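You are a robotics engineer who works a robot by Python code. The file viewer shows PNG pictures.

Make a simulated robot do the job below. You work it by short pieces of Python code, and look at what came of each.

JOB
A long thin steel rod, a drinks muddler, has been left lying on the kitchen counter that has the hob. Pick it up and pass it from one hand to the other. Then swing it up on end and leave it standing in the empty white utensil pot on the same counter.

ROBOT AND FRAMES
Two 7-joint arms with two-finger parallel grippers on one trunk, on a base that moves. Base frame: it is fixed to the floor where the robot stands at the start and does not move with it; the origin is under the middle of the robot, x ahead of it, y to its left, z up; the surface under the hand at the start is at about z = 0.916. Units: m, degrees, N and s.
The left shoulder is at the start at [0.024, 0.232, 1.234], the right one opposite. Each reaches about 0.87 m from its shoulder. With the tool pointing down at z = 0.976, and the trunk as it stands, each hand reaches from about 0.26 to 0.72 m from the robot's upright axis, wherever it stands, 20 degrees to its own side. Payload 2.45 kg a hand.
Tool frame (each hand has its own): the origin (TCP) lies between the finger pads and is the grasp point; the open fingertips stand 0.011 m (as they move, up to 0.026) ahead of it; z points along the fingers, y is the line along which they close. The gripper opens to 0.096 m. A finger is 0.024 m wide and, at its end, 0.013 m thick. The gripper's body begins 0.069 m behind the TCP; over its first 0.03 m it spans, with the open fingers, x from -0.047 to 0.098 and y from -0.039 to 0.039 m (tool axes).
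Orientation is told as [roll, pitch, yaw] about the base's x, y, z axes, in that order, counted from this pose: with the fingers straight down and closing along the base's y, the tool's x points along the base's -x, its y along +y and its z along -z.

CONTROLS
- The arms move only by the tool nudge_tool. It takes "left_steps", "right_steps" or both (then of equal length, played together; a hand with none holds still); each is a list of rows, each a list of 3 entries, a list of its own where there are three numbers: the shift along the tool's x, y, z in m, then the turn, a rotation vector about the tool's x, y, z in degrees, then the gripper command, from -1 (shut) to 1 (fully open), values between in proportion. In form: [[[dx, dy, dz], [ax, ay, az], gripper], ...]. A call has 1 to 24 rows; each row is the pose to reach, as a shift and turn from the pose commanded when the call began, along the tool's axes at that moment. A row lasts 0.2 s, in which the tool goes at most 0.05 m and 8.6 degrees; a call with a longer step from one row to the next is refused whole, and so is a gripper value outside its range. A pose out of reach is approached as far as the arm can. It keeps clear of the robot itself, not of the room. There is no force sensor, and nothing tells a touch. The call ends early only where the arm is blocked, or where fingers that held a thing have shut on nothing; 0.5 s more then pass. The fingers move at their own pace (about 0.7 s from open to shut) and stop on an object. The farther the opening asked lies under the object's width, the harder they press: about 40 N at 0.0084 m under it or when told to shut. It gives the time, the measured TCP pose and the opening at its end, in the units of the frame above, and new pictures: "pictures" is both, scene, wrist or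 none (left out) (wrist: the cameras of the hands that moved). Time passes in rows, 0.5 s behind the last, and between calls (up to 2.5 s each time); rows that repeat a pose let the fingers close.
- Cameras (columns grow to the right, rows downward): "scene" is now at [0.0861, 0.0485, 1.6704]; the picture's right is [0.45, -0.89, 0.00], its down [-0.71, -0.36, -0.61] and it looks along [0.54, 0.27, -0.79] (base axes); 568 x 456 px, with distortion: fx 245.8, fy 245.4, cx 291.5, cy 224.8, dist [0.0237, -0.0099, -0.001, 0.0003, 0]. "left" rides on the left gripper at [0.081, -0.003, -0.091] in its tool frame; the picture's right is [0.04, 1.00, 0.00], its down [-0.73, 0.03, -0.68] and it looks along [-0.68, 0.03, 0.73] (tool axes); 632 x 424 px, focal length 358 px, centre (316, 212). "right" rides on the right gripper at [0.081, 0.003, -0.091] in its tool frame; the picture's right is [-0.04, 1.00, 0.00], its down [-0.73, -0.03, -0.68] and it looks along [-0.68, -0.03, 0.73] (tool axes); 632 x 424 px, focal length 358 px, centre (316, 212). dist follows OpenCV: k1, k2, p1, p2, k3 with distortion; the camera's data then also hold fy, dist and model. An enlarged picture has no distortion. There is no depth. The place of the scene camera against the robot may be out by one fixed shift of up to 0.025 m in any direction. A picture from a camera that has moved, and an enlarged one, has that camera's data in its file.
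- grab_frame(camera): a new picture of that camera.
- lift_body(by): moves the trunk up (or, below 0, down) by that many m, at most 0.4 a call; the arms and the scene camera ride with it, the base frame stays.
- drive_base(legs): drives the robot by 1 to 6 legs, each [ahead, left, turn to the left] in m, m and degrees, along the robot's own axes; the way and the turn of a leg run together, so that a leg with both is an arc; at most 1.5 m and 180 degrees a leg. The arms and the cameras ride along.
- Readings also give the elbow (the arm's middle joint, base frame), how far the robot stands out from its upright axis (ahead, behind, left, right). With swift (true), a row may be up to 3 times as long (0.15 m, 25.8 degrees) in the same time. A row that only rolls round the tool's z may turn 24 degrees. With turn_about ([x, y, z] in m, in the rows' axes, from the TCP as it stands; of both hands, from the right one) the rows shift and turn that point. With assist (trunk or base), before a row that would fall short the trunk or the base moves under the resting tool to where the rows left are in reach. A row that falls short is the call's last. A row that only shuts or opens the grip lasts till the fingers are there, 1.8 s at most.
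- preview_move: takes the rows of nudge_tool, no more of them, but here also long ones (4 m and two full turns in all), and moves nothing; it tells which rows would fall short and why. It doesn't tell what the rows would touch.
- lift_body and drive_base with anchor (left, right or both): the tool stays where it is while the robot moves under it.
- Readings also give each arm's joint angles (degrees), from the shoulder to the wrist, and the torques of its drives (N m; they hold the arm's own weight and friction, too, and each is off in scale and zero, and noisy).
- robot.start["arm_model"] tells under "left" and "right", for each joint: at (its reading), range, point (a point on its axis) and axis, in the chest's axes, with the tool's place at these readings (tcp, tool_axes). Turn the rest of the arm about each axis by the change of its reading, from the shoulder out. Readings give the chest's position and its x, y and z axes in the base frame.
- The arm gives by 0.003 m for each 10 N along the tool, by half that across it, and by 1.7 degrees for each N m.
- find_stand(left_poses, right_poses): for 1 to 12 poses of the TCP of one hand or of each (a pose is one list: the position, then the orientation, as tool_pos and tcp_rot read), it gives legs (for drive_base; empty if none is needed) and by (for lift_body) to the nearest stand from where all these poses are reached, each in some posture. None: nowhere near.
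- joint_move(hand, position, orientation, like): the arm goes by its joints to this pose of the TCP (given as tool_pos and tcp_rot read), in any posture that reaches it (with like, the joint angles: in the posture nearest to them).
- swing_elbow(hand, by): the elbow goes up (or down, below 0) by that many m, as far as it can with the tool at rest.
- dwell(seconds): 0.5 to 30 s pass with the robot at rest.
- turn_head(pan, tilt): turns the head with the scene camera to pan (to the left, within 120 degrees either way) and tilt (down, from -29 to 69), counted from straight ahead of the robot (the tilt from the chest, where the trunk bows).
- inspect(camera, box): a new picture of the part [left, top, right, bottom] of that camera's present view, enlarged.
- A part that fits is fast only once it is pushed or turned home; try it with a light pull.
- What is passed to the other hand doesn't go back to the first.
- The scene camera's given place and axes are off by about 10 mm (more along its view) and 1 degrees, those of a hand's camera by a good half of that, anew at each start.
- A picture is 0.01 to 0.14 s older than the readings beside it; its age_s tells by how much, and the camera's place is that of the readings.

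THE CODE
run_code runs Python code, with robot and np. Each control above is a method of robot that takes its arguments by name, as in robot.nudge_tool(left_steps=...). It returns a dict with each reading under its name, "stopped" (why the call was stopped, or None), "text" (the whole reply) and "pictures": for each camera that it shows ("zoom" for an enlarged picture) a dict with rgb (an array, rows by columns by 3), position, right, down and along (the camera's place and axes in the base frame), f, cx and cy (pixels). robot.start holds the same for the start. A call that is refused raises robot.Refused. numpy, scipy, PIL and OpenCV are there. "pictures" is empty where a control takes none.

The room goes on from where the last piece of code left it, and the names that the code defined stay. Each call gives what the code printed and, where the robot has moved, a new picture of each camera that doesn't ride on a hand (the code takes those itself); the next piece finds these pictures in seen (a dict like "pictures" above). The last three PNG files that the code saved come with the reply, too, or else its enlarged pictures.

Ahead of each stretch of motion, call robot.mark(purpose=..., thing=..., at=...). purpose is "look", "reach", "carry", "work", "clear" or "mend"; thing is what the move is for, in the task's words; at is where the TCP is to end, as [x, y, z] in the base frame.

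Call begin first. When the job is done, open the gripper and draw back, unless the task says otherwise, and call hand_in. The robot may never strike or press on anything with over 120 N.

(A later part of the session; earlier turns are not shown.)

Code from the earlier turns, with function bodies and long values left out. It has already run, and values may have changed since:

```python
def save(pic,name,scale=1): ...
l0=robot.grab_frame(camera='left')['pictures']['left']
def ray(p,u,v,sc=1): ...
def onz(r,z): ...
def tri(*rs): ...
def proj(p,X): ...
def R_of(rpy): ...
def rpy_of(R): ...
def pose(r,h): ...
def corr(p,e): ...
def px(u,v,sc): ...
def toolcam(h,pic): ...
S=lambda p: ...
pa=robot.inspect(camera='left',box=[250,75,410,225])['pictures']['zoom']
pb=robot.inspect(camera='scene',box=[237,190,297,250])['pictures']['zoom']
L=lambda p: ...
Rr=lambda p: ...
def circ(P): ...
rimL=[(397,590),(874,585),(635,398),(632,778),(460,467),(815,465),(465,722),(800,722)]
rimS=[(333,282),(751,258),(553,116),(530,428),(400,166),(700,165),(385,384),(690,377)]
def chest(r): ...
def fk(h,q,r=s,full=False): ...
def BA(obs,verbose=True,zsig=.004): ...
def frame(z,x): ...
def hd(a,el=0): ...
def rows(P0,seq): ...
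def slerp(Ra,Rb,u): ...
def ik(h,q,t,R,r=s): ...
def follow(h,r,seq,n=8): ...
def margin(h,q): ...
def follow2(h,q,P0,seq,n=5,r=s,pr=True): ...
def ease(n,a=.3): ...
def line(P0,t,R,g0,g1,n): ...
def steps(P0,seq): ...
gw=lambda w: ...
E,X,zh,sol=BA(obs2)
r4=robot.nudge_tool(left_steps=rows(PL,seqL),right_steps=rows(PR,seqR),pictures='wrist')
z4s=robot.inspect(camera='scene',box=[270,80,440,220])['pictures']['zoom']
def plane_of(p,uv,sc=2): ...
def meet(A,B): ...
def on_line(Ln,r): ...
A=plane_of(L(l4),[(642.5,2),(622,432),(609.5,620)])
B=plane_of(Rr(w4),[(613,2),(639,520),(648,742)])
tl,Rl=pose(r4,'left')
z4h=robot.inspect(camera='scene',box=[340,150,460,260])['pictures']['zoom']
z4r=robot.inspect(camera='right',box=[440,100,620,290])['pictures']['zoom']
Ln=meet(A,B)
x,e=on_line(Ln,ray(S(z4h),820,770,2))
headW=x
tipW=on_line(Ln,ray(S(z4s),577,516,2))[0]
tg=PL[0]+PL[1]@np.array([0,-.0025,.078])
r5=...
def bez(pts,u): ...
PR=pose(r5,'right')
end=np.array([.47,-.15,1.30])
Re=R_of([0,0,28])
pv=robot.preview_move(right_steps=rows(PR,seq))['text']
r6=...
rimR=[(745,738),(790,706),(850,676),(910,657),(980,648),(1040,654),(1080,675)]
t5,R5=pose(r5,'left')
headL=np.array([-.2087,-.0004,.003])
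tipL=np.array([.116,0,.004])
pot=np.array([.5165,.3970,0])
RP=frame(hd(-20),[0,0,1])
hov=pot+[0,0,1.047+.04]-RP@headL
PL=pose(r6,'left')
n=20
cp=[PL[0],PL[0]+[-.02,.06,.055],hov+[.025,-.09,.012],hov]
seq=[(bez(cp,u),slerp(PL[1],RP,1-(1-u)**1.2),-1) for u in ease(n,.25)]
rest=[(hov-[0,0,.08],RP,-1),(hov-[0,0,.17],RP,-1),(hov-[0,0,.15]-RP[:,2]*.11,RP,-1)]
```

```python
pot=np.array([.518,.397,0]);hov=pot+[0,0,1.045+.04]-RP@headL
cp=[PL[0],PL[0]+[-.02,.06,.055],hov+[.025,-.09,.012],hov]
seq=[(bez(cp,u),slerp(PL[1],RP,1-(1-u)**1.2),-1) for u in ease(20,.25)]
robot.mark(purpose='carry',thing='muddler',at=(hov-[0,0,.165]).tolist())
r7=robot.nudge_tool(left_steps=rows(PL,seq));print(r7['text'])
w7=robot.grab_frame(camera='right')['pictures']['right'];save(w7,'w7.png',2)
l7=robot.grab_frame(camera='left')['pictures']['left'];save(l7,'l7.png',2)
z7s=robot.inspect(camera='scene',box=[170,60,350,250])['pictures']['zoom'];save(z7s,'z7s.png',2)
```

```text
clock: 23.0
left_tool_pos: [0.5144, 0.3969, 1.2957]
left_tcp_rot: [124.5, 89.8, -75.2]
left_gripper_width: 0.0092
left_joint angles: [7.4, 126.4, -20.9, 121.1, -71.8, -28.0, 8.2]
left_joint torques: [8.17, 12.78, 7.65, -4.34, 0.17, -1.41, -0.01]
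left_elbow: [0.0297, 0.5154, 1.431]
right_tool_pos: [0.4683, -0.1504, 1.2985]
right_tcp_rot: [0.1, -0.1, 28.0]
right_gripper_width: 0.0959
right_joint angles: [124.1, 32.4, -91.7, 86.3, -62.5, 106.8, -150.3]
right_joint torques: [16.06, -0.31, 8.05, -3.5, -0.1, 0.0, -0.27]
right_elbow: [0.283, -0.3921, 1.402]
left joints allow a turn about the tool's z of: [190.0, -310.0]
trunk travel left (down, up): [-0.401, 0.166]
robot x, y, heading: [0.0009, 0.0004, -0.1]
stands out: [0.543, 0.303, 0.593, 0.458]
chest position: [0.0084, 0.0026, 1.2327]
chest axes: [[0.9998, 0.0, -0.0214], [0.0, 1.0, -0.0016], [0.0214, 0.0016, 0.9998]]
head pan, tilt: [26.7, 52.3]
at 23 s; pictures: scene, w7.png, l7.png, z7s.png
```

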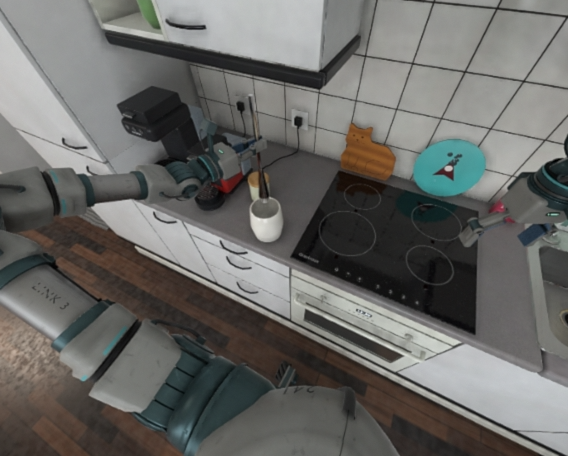

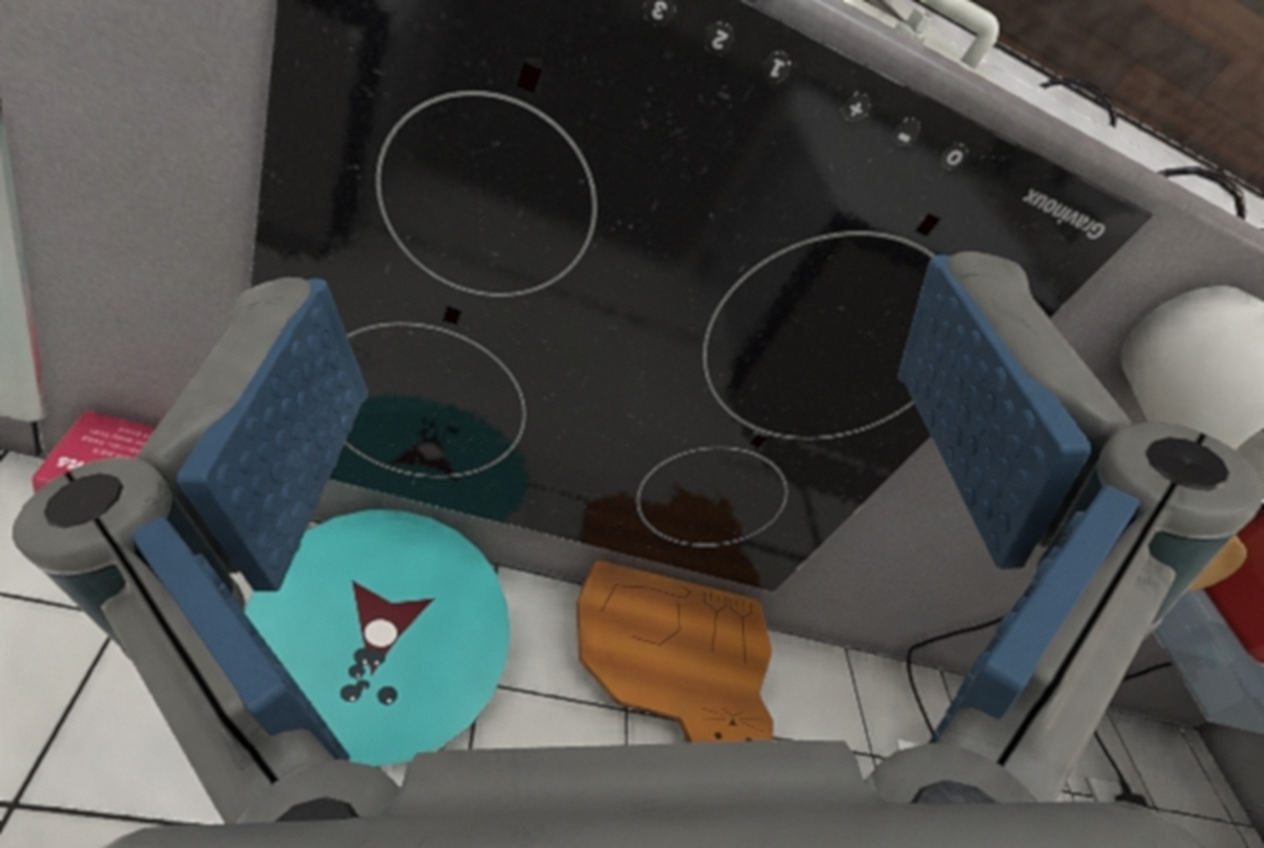

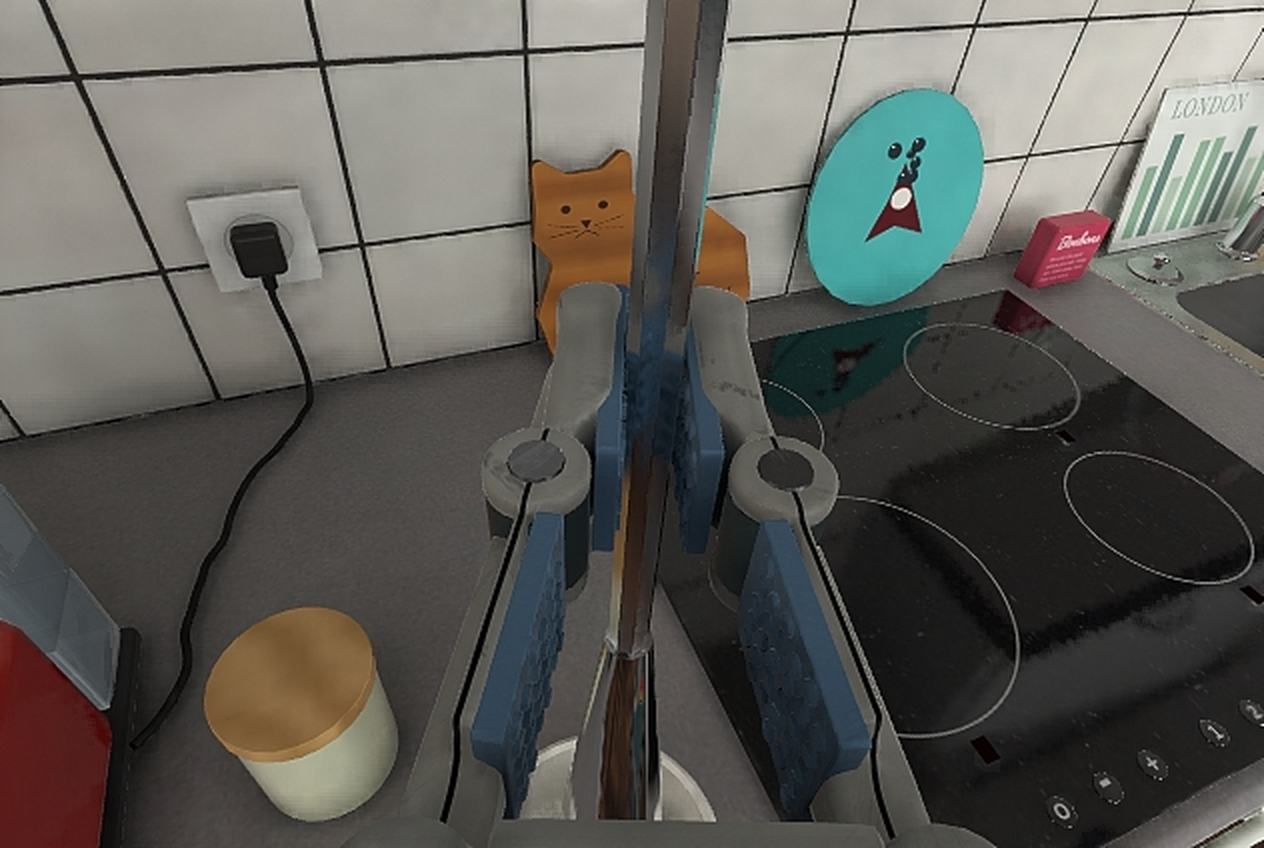

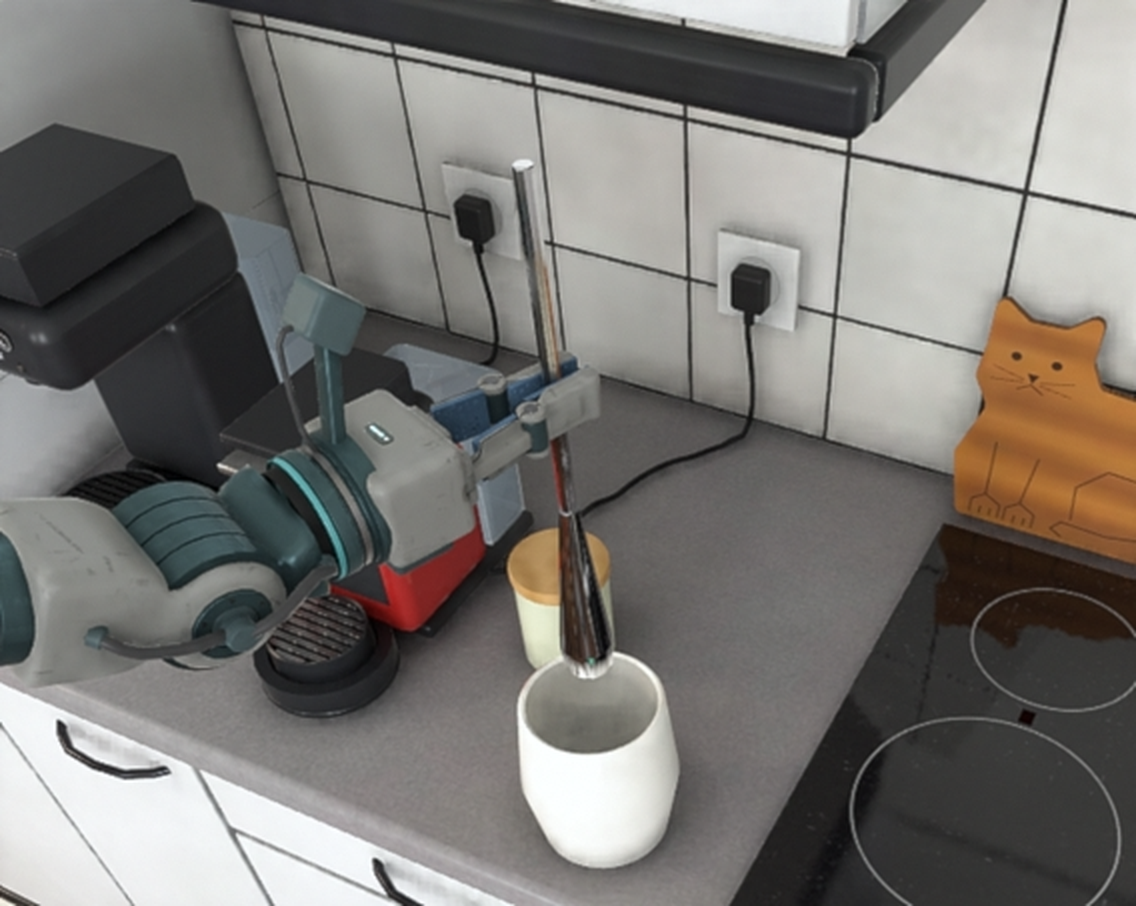

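```python
t7,R7=pose(r7,'left');print(R7,t7+R7@headL)
print('pred scene',(proj(S(z7s),[t7+R7@headL,t7+R7@tipL,pot+[0,0,1.045]])+.5)*2-.5)
print('rim from left',[np.linalg.norm((onz(ray(L(l7),u,v,2),1.045)-pot)[:2]) for u,v in [(540,753),(572,738),(665,753),(700,788),(715,818)]])
for a,b,c in (((218,399),(692,401),(795,646)),((387,368),(826,438),(665,645))):
    print('counter',tri(ray(L(l7),*a,2),ray(S(z7s),*b,2),ray(L(l0),*c,2)))
print('cable end',tri(ray(L(l7),565,210,2),ray(S(z7s),1017,356,2)),X['eyeL'])
for z in (.912,.916,.92,.924,.928):
    print(z,'floor r',[round(float(np.linalg.norm((onz(ray(L(pa),u,v,2),z)-pot)[:2])),4) for u,v in [(560,417),(600,428),(630,431),(670,425),(700,410)]],
      'base r',[round(float(np.linalg.norm((onz(ray(p_,u,v,2),z)-pot)[:2])),4) for p_,u,v in [(L(pa),620,66),(S(pb),580,787),(Rr(z4r),660,348)]])
za=robot.inspect(camera='left',box=[300,270,420,420])['pictures']['zoom'];save(za,'za.png',2)
zb=robot.inspect(camera='scene',box=[275,240,315,275])['pictures']['zoom'];save(zb,'zb.png',2)
```

```text
[[-0.0009 -0.3371  0.9415]
 [ 0.0034 -0.9415 -0.3371]
 [ 1.      0.0029  0.002 ]] [0.5175 0.3956 1.087 ]
pred scene [[587.7434 662.1923]
 [524.5945 168.957 ]
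 [591.63   702.4408]]
rim from left [np.float64(0.0544199378388777), np.float64(0.054610890241409096), np.float64(0.05299101019565476), np.float64(0.05167613668244536), np.float64(0.05059600242475416)]
counter (array([1.0539, 0.6089, 0.9013]), [0.005, 0.0042, 0.0026])
counter (array([1.0605, 0.4507, 0.9009]), [0.0041, 0.0032, 0.0026])
cable end (array([1.0346, 0.2661, 1.0671]), [0.003, 0.003]) [1.0261 0.2639 1.0686]
0.912 floor r [0.0448, 0.0461, 0.0471, 0.0474, 0.0462] base r [0.0506, 0.0513, 0.0526]
0.916 floor r [0.0423, 0.0435, 0.0444, 0.0448, 0.0438] base r [0.0523, 0.054, 0.0566]
0.92 floor r [0.0399, 0.0409, 0.0418, 0.0423, 0.0414] base r [0.054, 0.0566, 0.0606]
0.924 floor r [0.0375, 0.0383, 0.0392, 0.0397, 0.0391] base r [0.0558, 0.0593, 0.0646]
0.928 floor r [0.0352, 0.0357, 0.0366, 0.0372, 0.0368] base r [0.0575, 0.062, 0.0687]
at 23 s; pictures: za.png, zb.png
```

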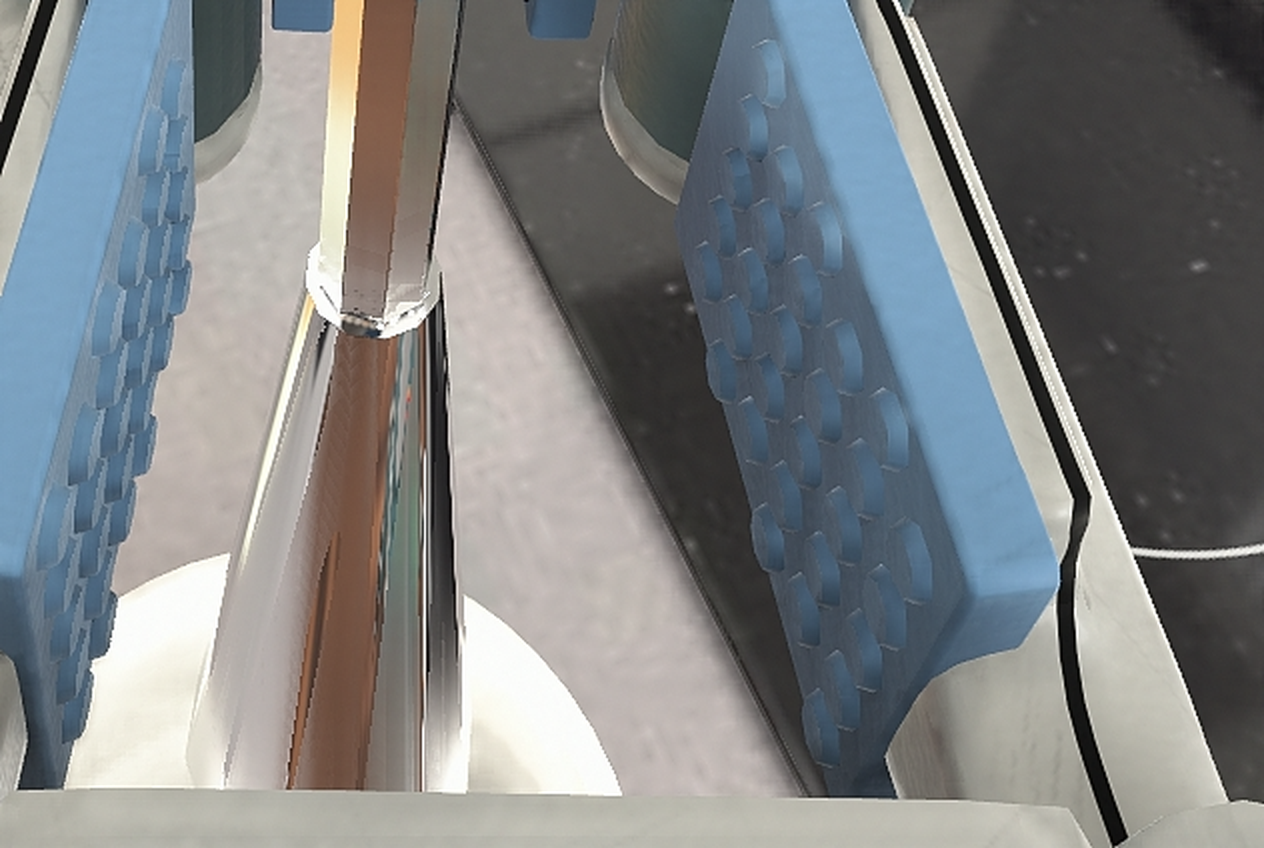

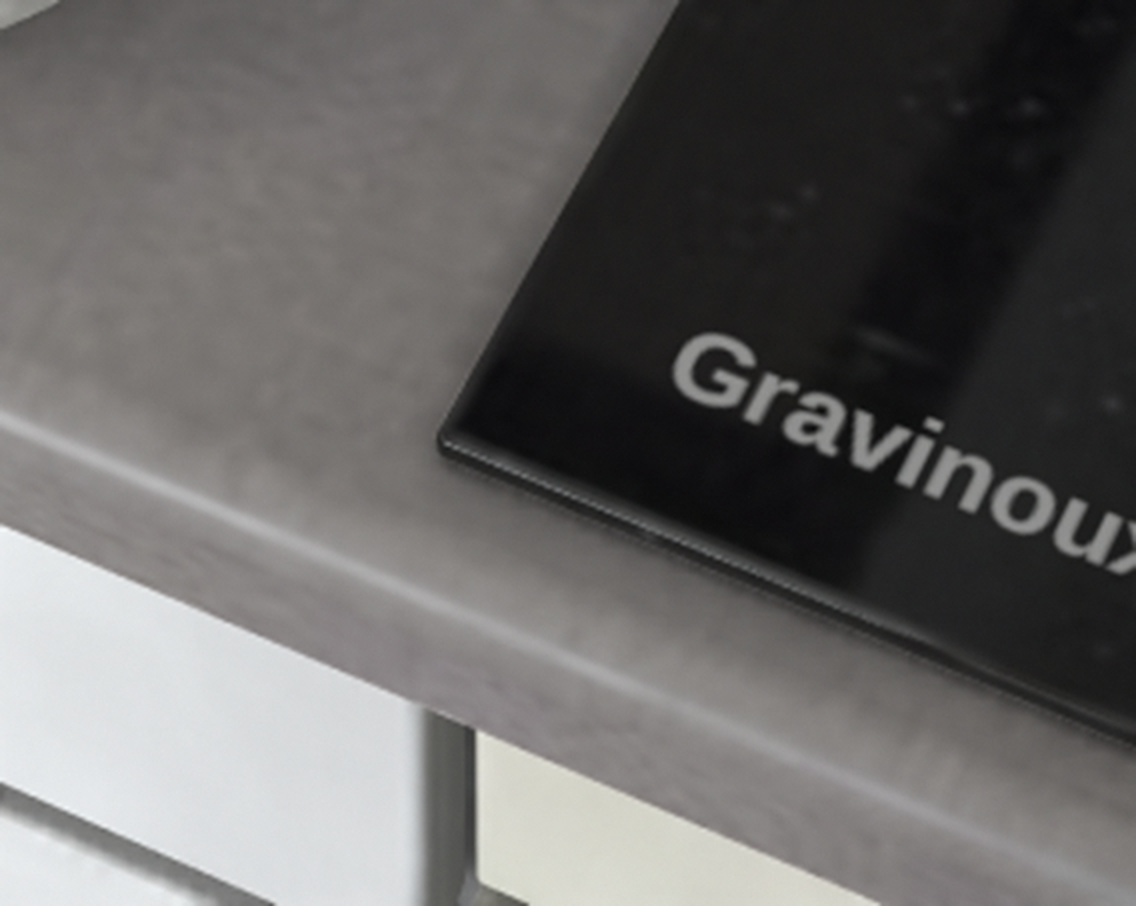

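```python
PL=pose(r7,'left');pot2=np.array([.519,.398,0]);tg=pot2+[0,0,.916]-RP@headL;print(tg)
us=[.03,.11,.23,.37,.51,.64,.76,.855,.92,.96,.982,.994,1]
seq=[(PL[0]+(tg-PL[0])*u,slerp(PL[1],RP,u),-1) for u in us]
pv=robot.preview_move(left_steps=rows(PL,seq))['text'];print(pv)
if 'every row' in pv:
    robot.mark(purpose='carry',thing='muddler',at=tg.tolist())
    r8=robot.nudge_tool(left_steps=rows(PL,seq));print(r8['text'])
    l8=robot.grab_frame(camera='left')['pictures']['left'];save(l8,'l8.png',2)
    z8s=robot.inspect(camera='scene',box=[180,120,340,260])['pictures']['zoom'];save(z8s,'z8s.png',2)
    for r in (r7,r8):
        q=np.array(r['left_joint angles']);J=np.array([(fk('left',q+np.eye(7)[i]*.01,r)[0]-fk('left',q,r)[0])[2]/np.radians(.01) for i in range(7)])
        print(J,r['left_joint torques'],r['left_joint torques'][5]/J[5])
```

```text
[0.516  0.3987 1.1247]
every row is in reach
clock: 25.8
left_tool_pos: [0.5151, 0.3998, 1.1234]
left_tcp_rot: [-14.3, 89.7, 145.5]
left_gripper_width: 0.0092
left_joint angles: [-16.3, 108.6, -15.8, 118.4, -75.8, -38.5, -10.6]
left_joint torques: [10.3, 13.52, 7.71, -0.78, -0.15, -1.4, -0.1]
left_elbow: [0.0788, 0.5582, 1.3232]
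right_tool_pos: [0.4684, -0.1502, 1.2985]
right_tcp_rot: [0.0, -0.1, 28.0]
right_gripper_width: 0.0959
right_joint angles: [124.1, 32.5, -91.7, 86.3, -62.5, 106.9, -150.3]
right_joint torques: [15.91, -0.46, 8.43, -3.49, -0.13, -0.03, -0.23]
right_elbow: [0.283, -0.3921, 1.402]
left joints allow a turn about the tool's z of: [180.0, -190.0]
trunk travel left (down, up): [-0.401, 0.166]
robot x, y, heading: [0.0009, 0.0004, -0.1]
stands out: [0.545, 0.303, 0.638, 0.458]
chest position: [0.0087, 0.0029, 1.2324]
chest axes: [[0.9998, 0.0, -0.0218], [0.0, 1.0, -0.0019], [0.0218, 0.0019, 0.9998]]
head pan, tilt: [26.7, 52.3]
[ 0.4858  0.162   0.4016 -0.2335  0.0141 -0.2044  0.    ] [8.17, 12.78, 7.65, -4.34, 0.17, -1.41, -0.01] 6.899292052957559
[ 0.4872  0.1573  0.446  -0.045  -0.0231 -0.2032  0.    ] [10.3, 13.52, 7.71, -0.78, -0.15, -1.4, -0.1] 6.889285599695608
at 26 s; pictures: scene, l8.png, z8s.png
```

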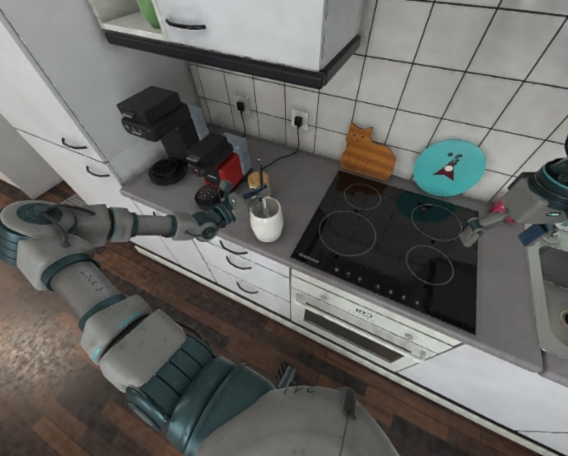

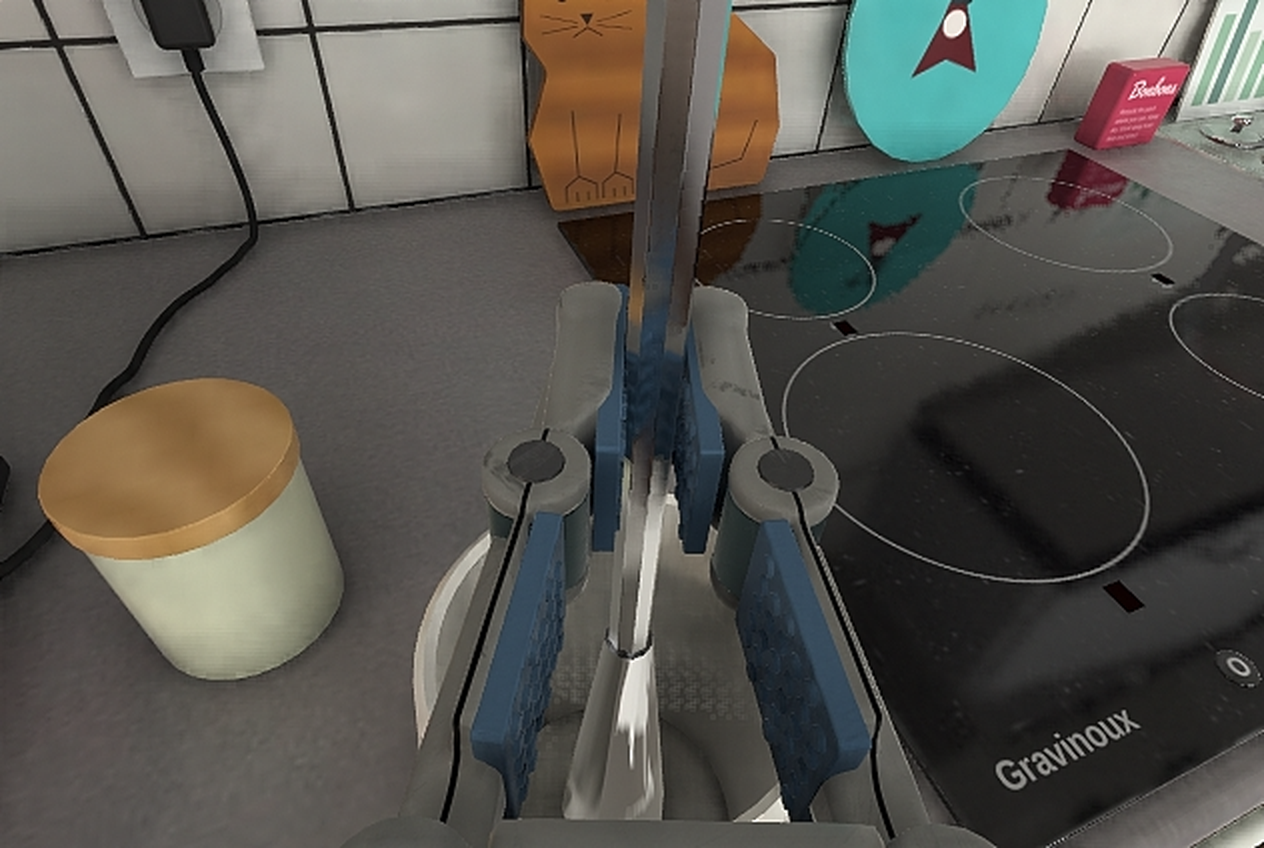

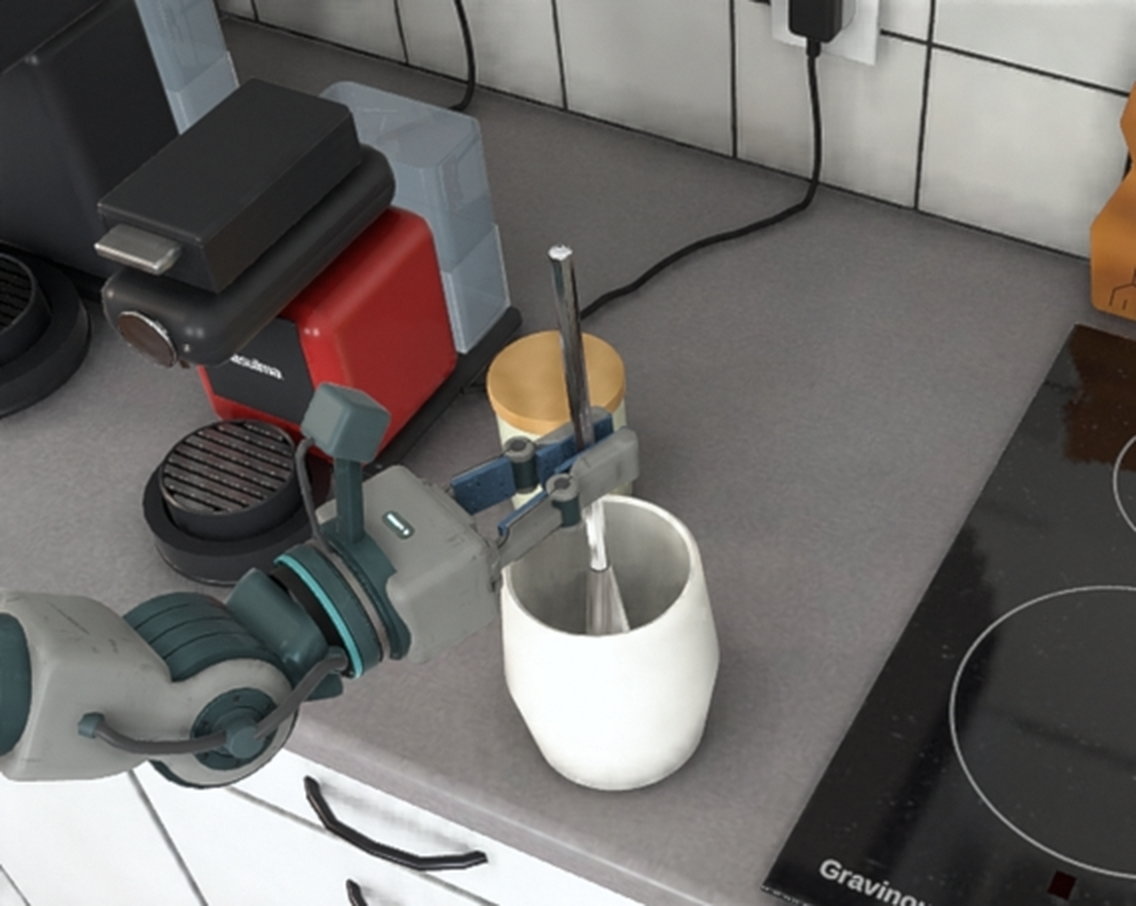

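```python
PL=pose(r8,'left');tg=PL[0]-[0,0,.003]
seq=[(PL[0]-[0,0,.0017],PL[1],-1),(tg,PL[1],-1)]
robot.mark(purpose='carry',thing='muddler',at=tg.tolist())
r9=robot.nudge_tool(left_steps=rows(PL,seq));print({k:v for k,v in r9.items() if k.startswith('left') or k=='stopped'})
l9=robot.grab_frame(camera='left')['pictures']['left'];save(l9,'l9.png',2)
print(pose(r9,'left'))
```

```text
{'stopped': None, 'left_tool_pos': [0.5153, 0.3982, 1.1235], 'left_tcp_rot': [-51.4, 89.8, 108.4], 'left_gripper_width': 0.0092, 'left_joint angles': [-16.7, 108.2, -15.4, 118.2, -76.0, -38.5, -10.7], 'left_joint torques': [7.37, 12.61, 6.31, -0.75, -0.12, -0.45, -0.03], 'left_elbow': [0.0799, 0.5608, 1.3192], "left joints allow a turn about the tool's z of": [180.0, -190.0]}
(array([0.5153, 0.3982, 1.1235]), array([[ 0.0011, -0.3453,  0.9385],
       [-0.0033, -0.9385, -0.3453],
       [ 1.    , -0.0027, -0.0022]]))
at 26 s; pictures: scene, l9.png
```

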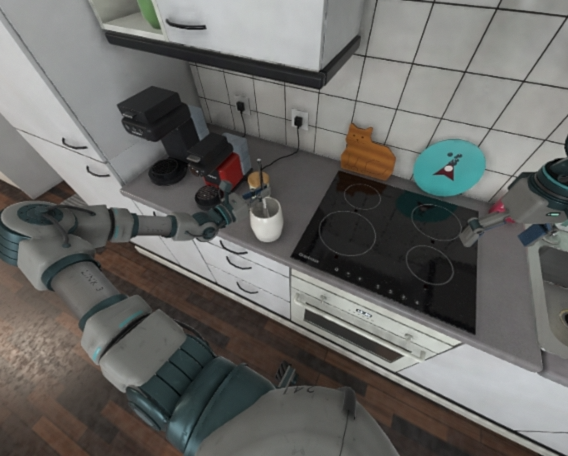

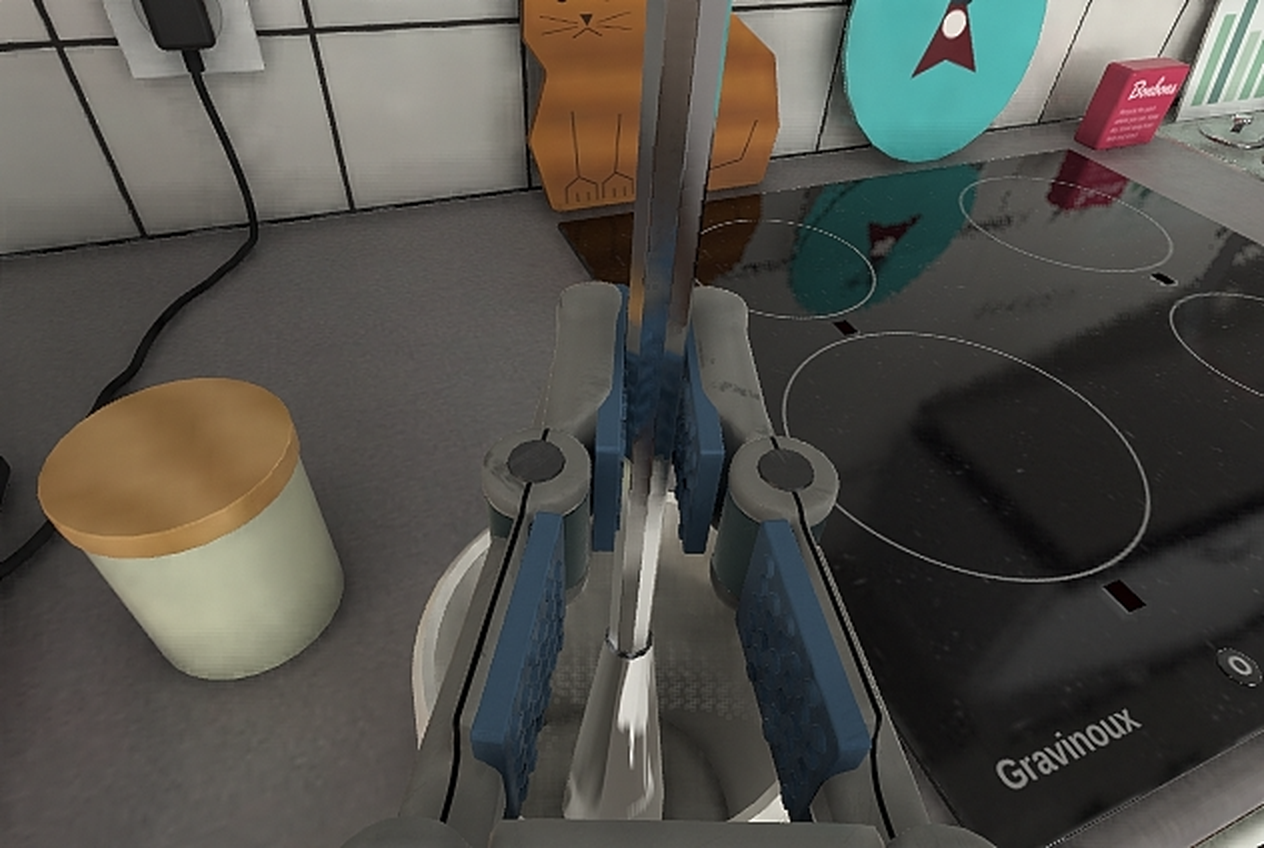

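```python
PL=pose(r9,'left');end=PL[0]-PL[1][:,2]*.15+[0,0,.04]
seq=[(PL[0],PL[1],gw(.06))]+line(PL,end,PL[1],gw(.06),1,9)
pv=robot.preview_move(left_steps=rows(PL,seq))['text'];print(pv)
_=follow2('left',r9['left_joint angles'],PL,seq[3::3],n=3)
if 'every row' in pv:
    robot.mark(purpose='clear',thing='muddler',at=end.tolist())
    r10=robot.nudge_tool(left_steps=rows(PL,seq));print(r10['text'])
    l10=robot.grab_frame(camera='left')['pictures']['left'];save(l10,'l10.png',2)
    z10=robot.inspect(camera='scene',box=[180,120,340,260])['pictures']['zoom'];save(z10,'z10.png',2)
    z11=robot.inspect(camera='scene',box=[280,160,520,360])['pictures']['zoom'];save(z11,'z11.png',2)
```

```text
every row is in reach
    [ -7. 116. -32. 122. -80. -47.  -4.] 0.0 elbow [0.07 0.55 1.37]
    [  1. 126. -49. 127. -86. -58.   3.] 0.0 elbow [0.05 0.52 1.42]
    [  4. 132. -59. 130. -91. -64.   7.] 0.0 elbow [0.03 0.5  1.44]
clock: 29.7
left_tool_pos: [0.373, 0.4486, 1.1597]
left_tcp_rot: [14.0, 89.9, 173.9]
left_gripper_width: 0.0947
left_joint angles: [5.1, 132.0, -59.6, 130.6, -91.2, -64.0, 7.0]
left_joint torques: [4.31, 13.49, 4.58, -1.85, 0.07, -1.27, -0.02]
left_elbow: [0.0238, 0.5069, 1.444]
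right_tool_pos: [0.4691, -0.1502, 1.2986]
right_tcp_rot: [0.0, -0.1, 28.0]
right_gripper_width: 0.0959
right_joint angles: [124.1, 32.3, -91.7, 86.0, -62.5, 106.9, -150.4]
right_joint torques: [15.9, -0.55, 8.22, -3.68, -0.16, -0.25, -0.2]
right_elbow: [0.2812, -0.3892, 1.3997]
left joints allow a turn about the tool's z of: [180.0, -160.0]
trunk travel left (down, up): [-0.401, 0.166]
robot x, y, heading: [0.0009, 0.0004, -0.1]
stands out: [0.52, 0.303, 0.591, 0.457]
chest position: [0.007, 0.0016, 1.2314]
chest axes: [[0.9998, 0.0, -0.0214], [0.0, 1.0, -0.0017], [0.0214, 0.0017, 0.9998]]
head pan, tilt: [26.7, 52.3]
at 30 s; pictures: scene, l10.png, z10.png, z11.png
```

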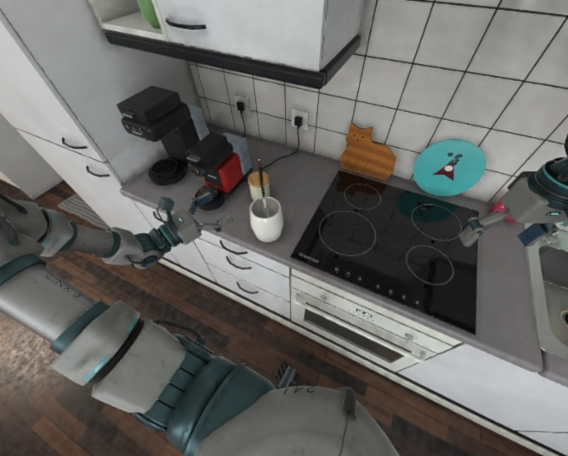

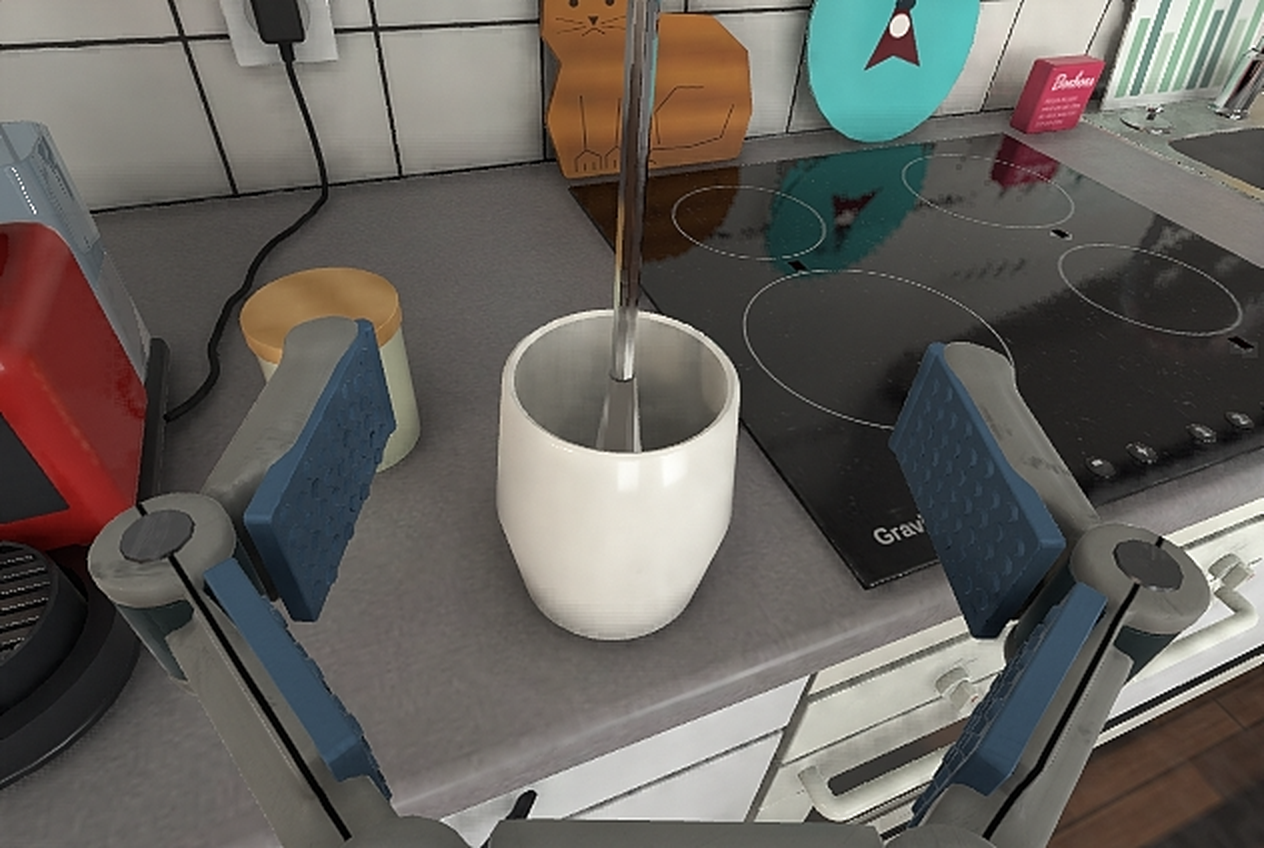

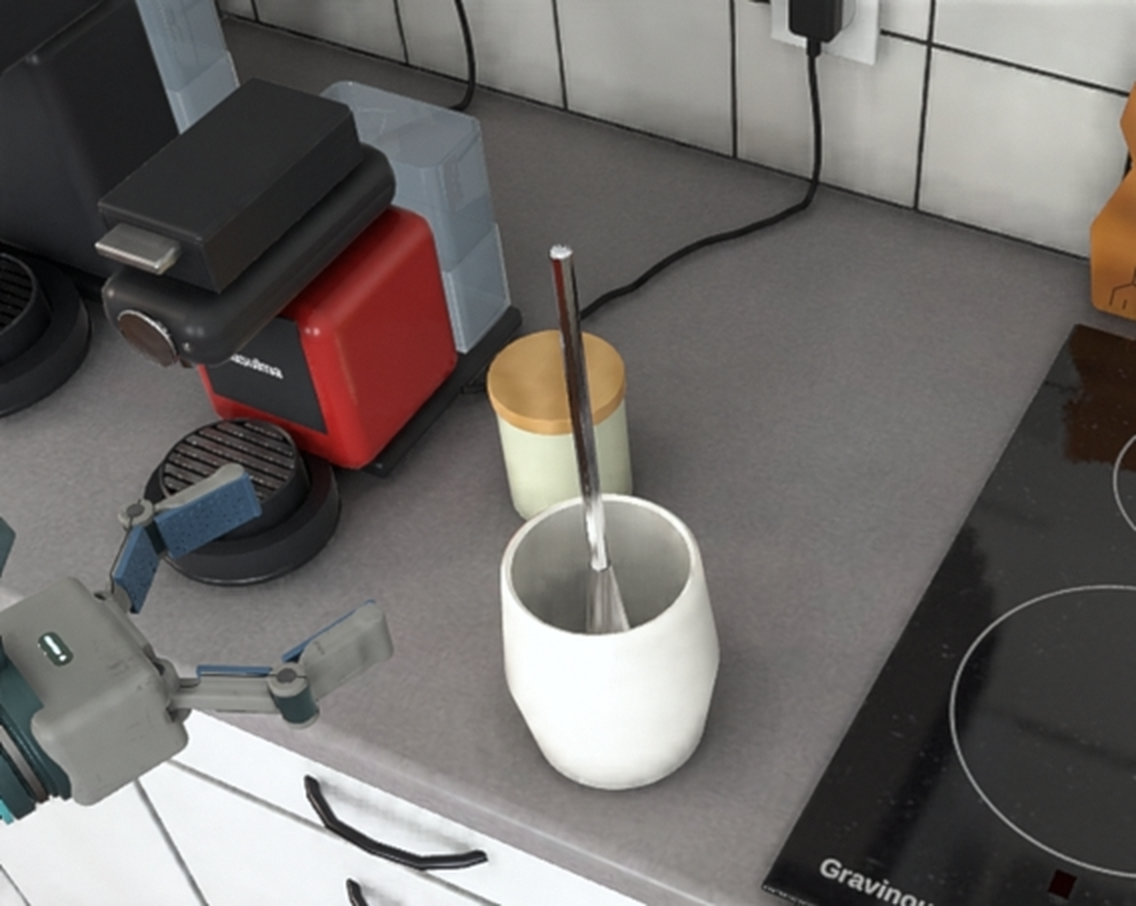

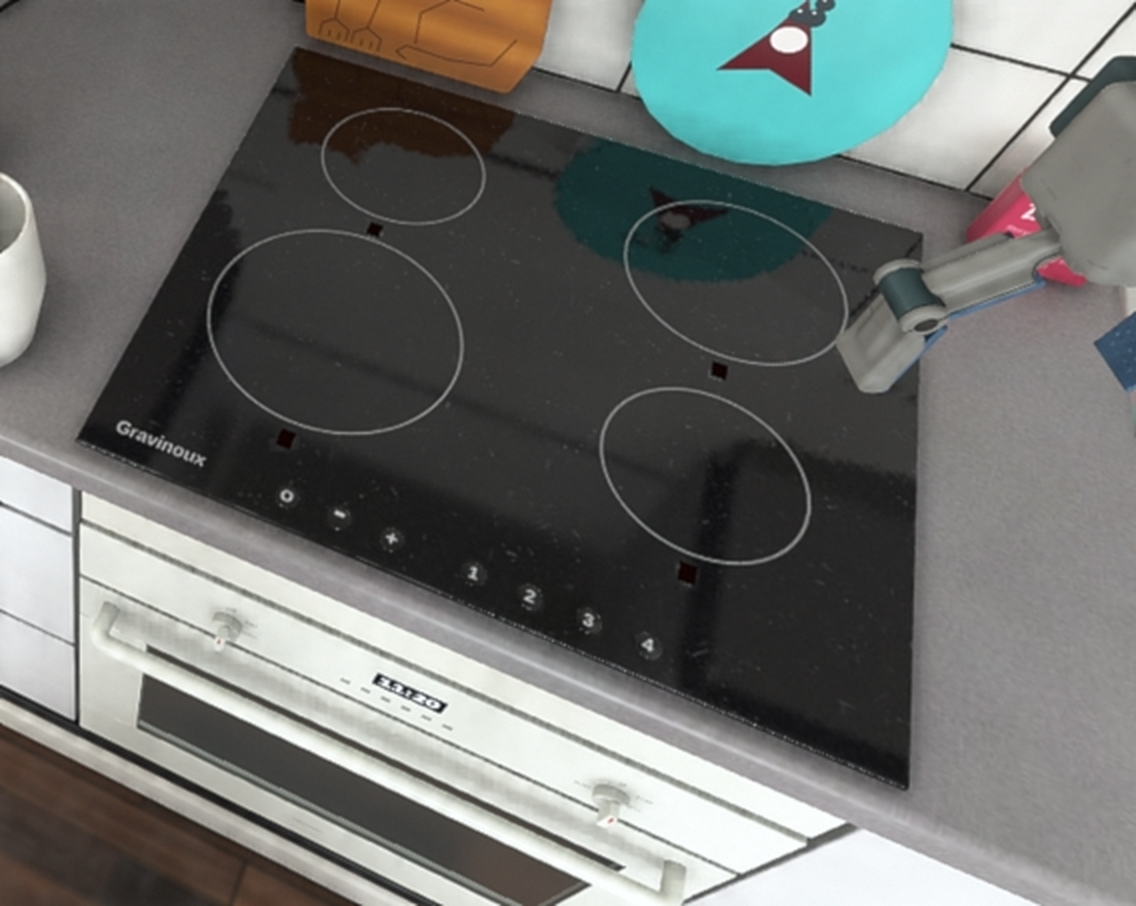

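Request:
hand_in()

```text
Handed in.
```

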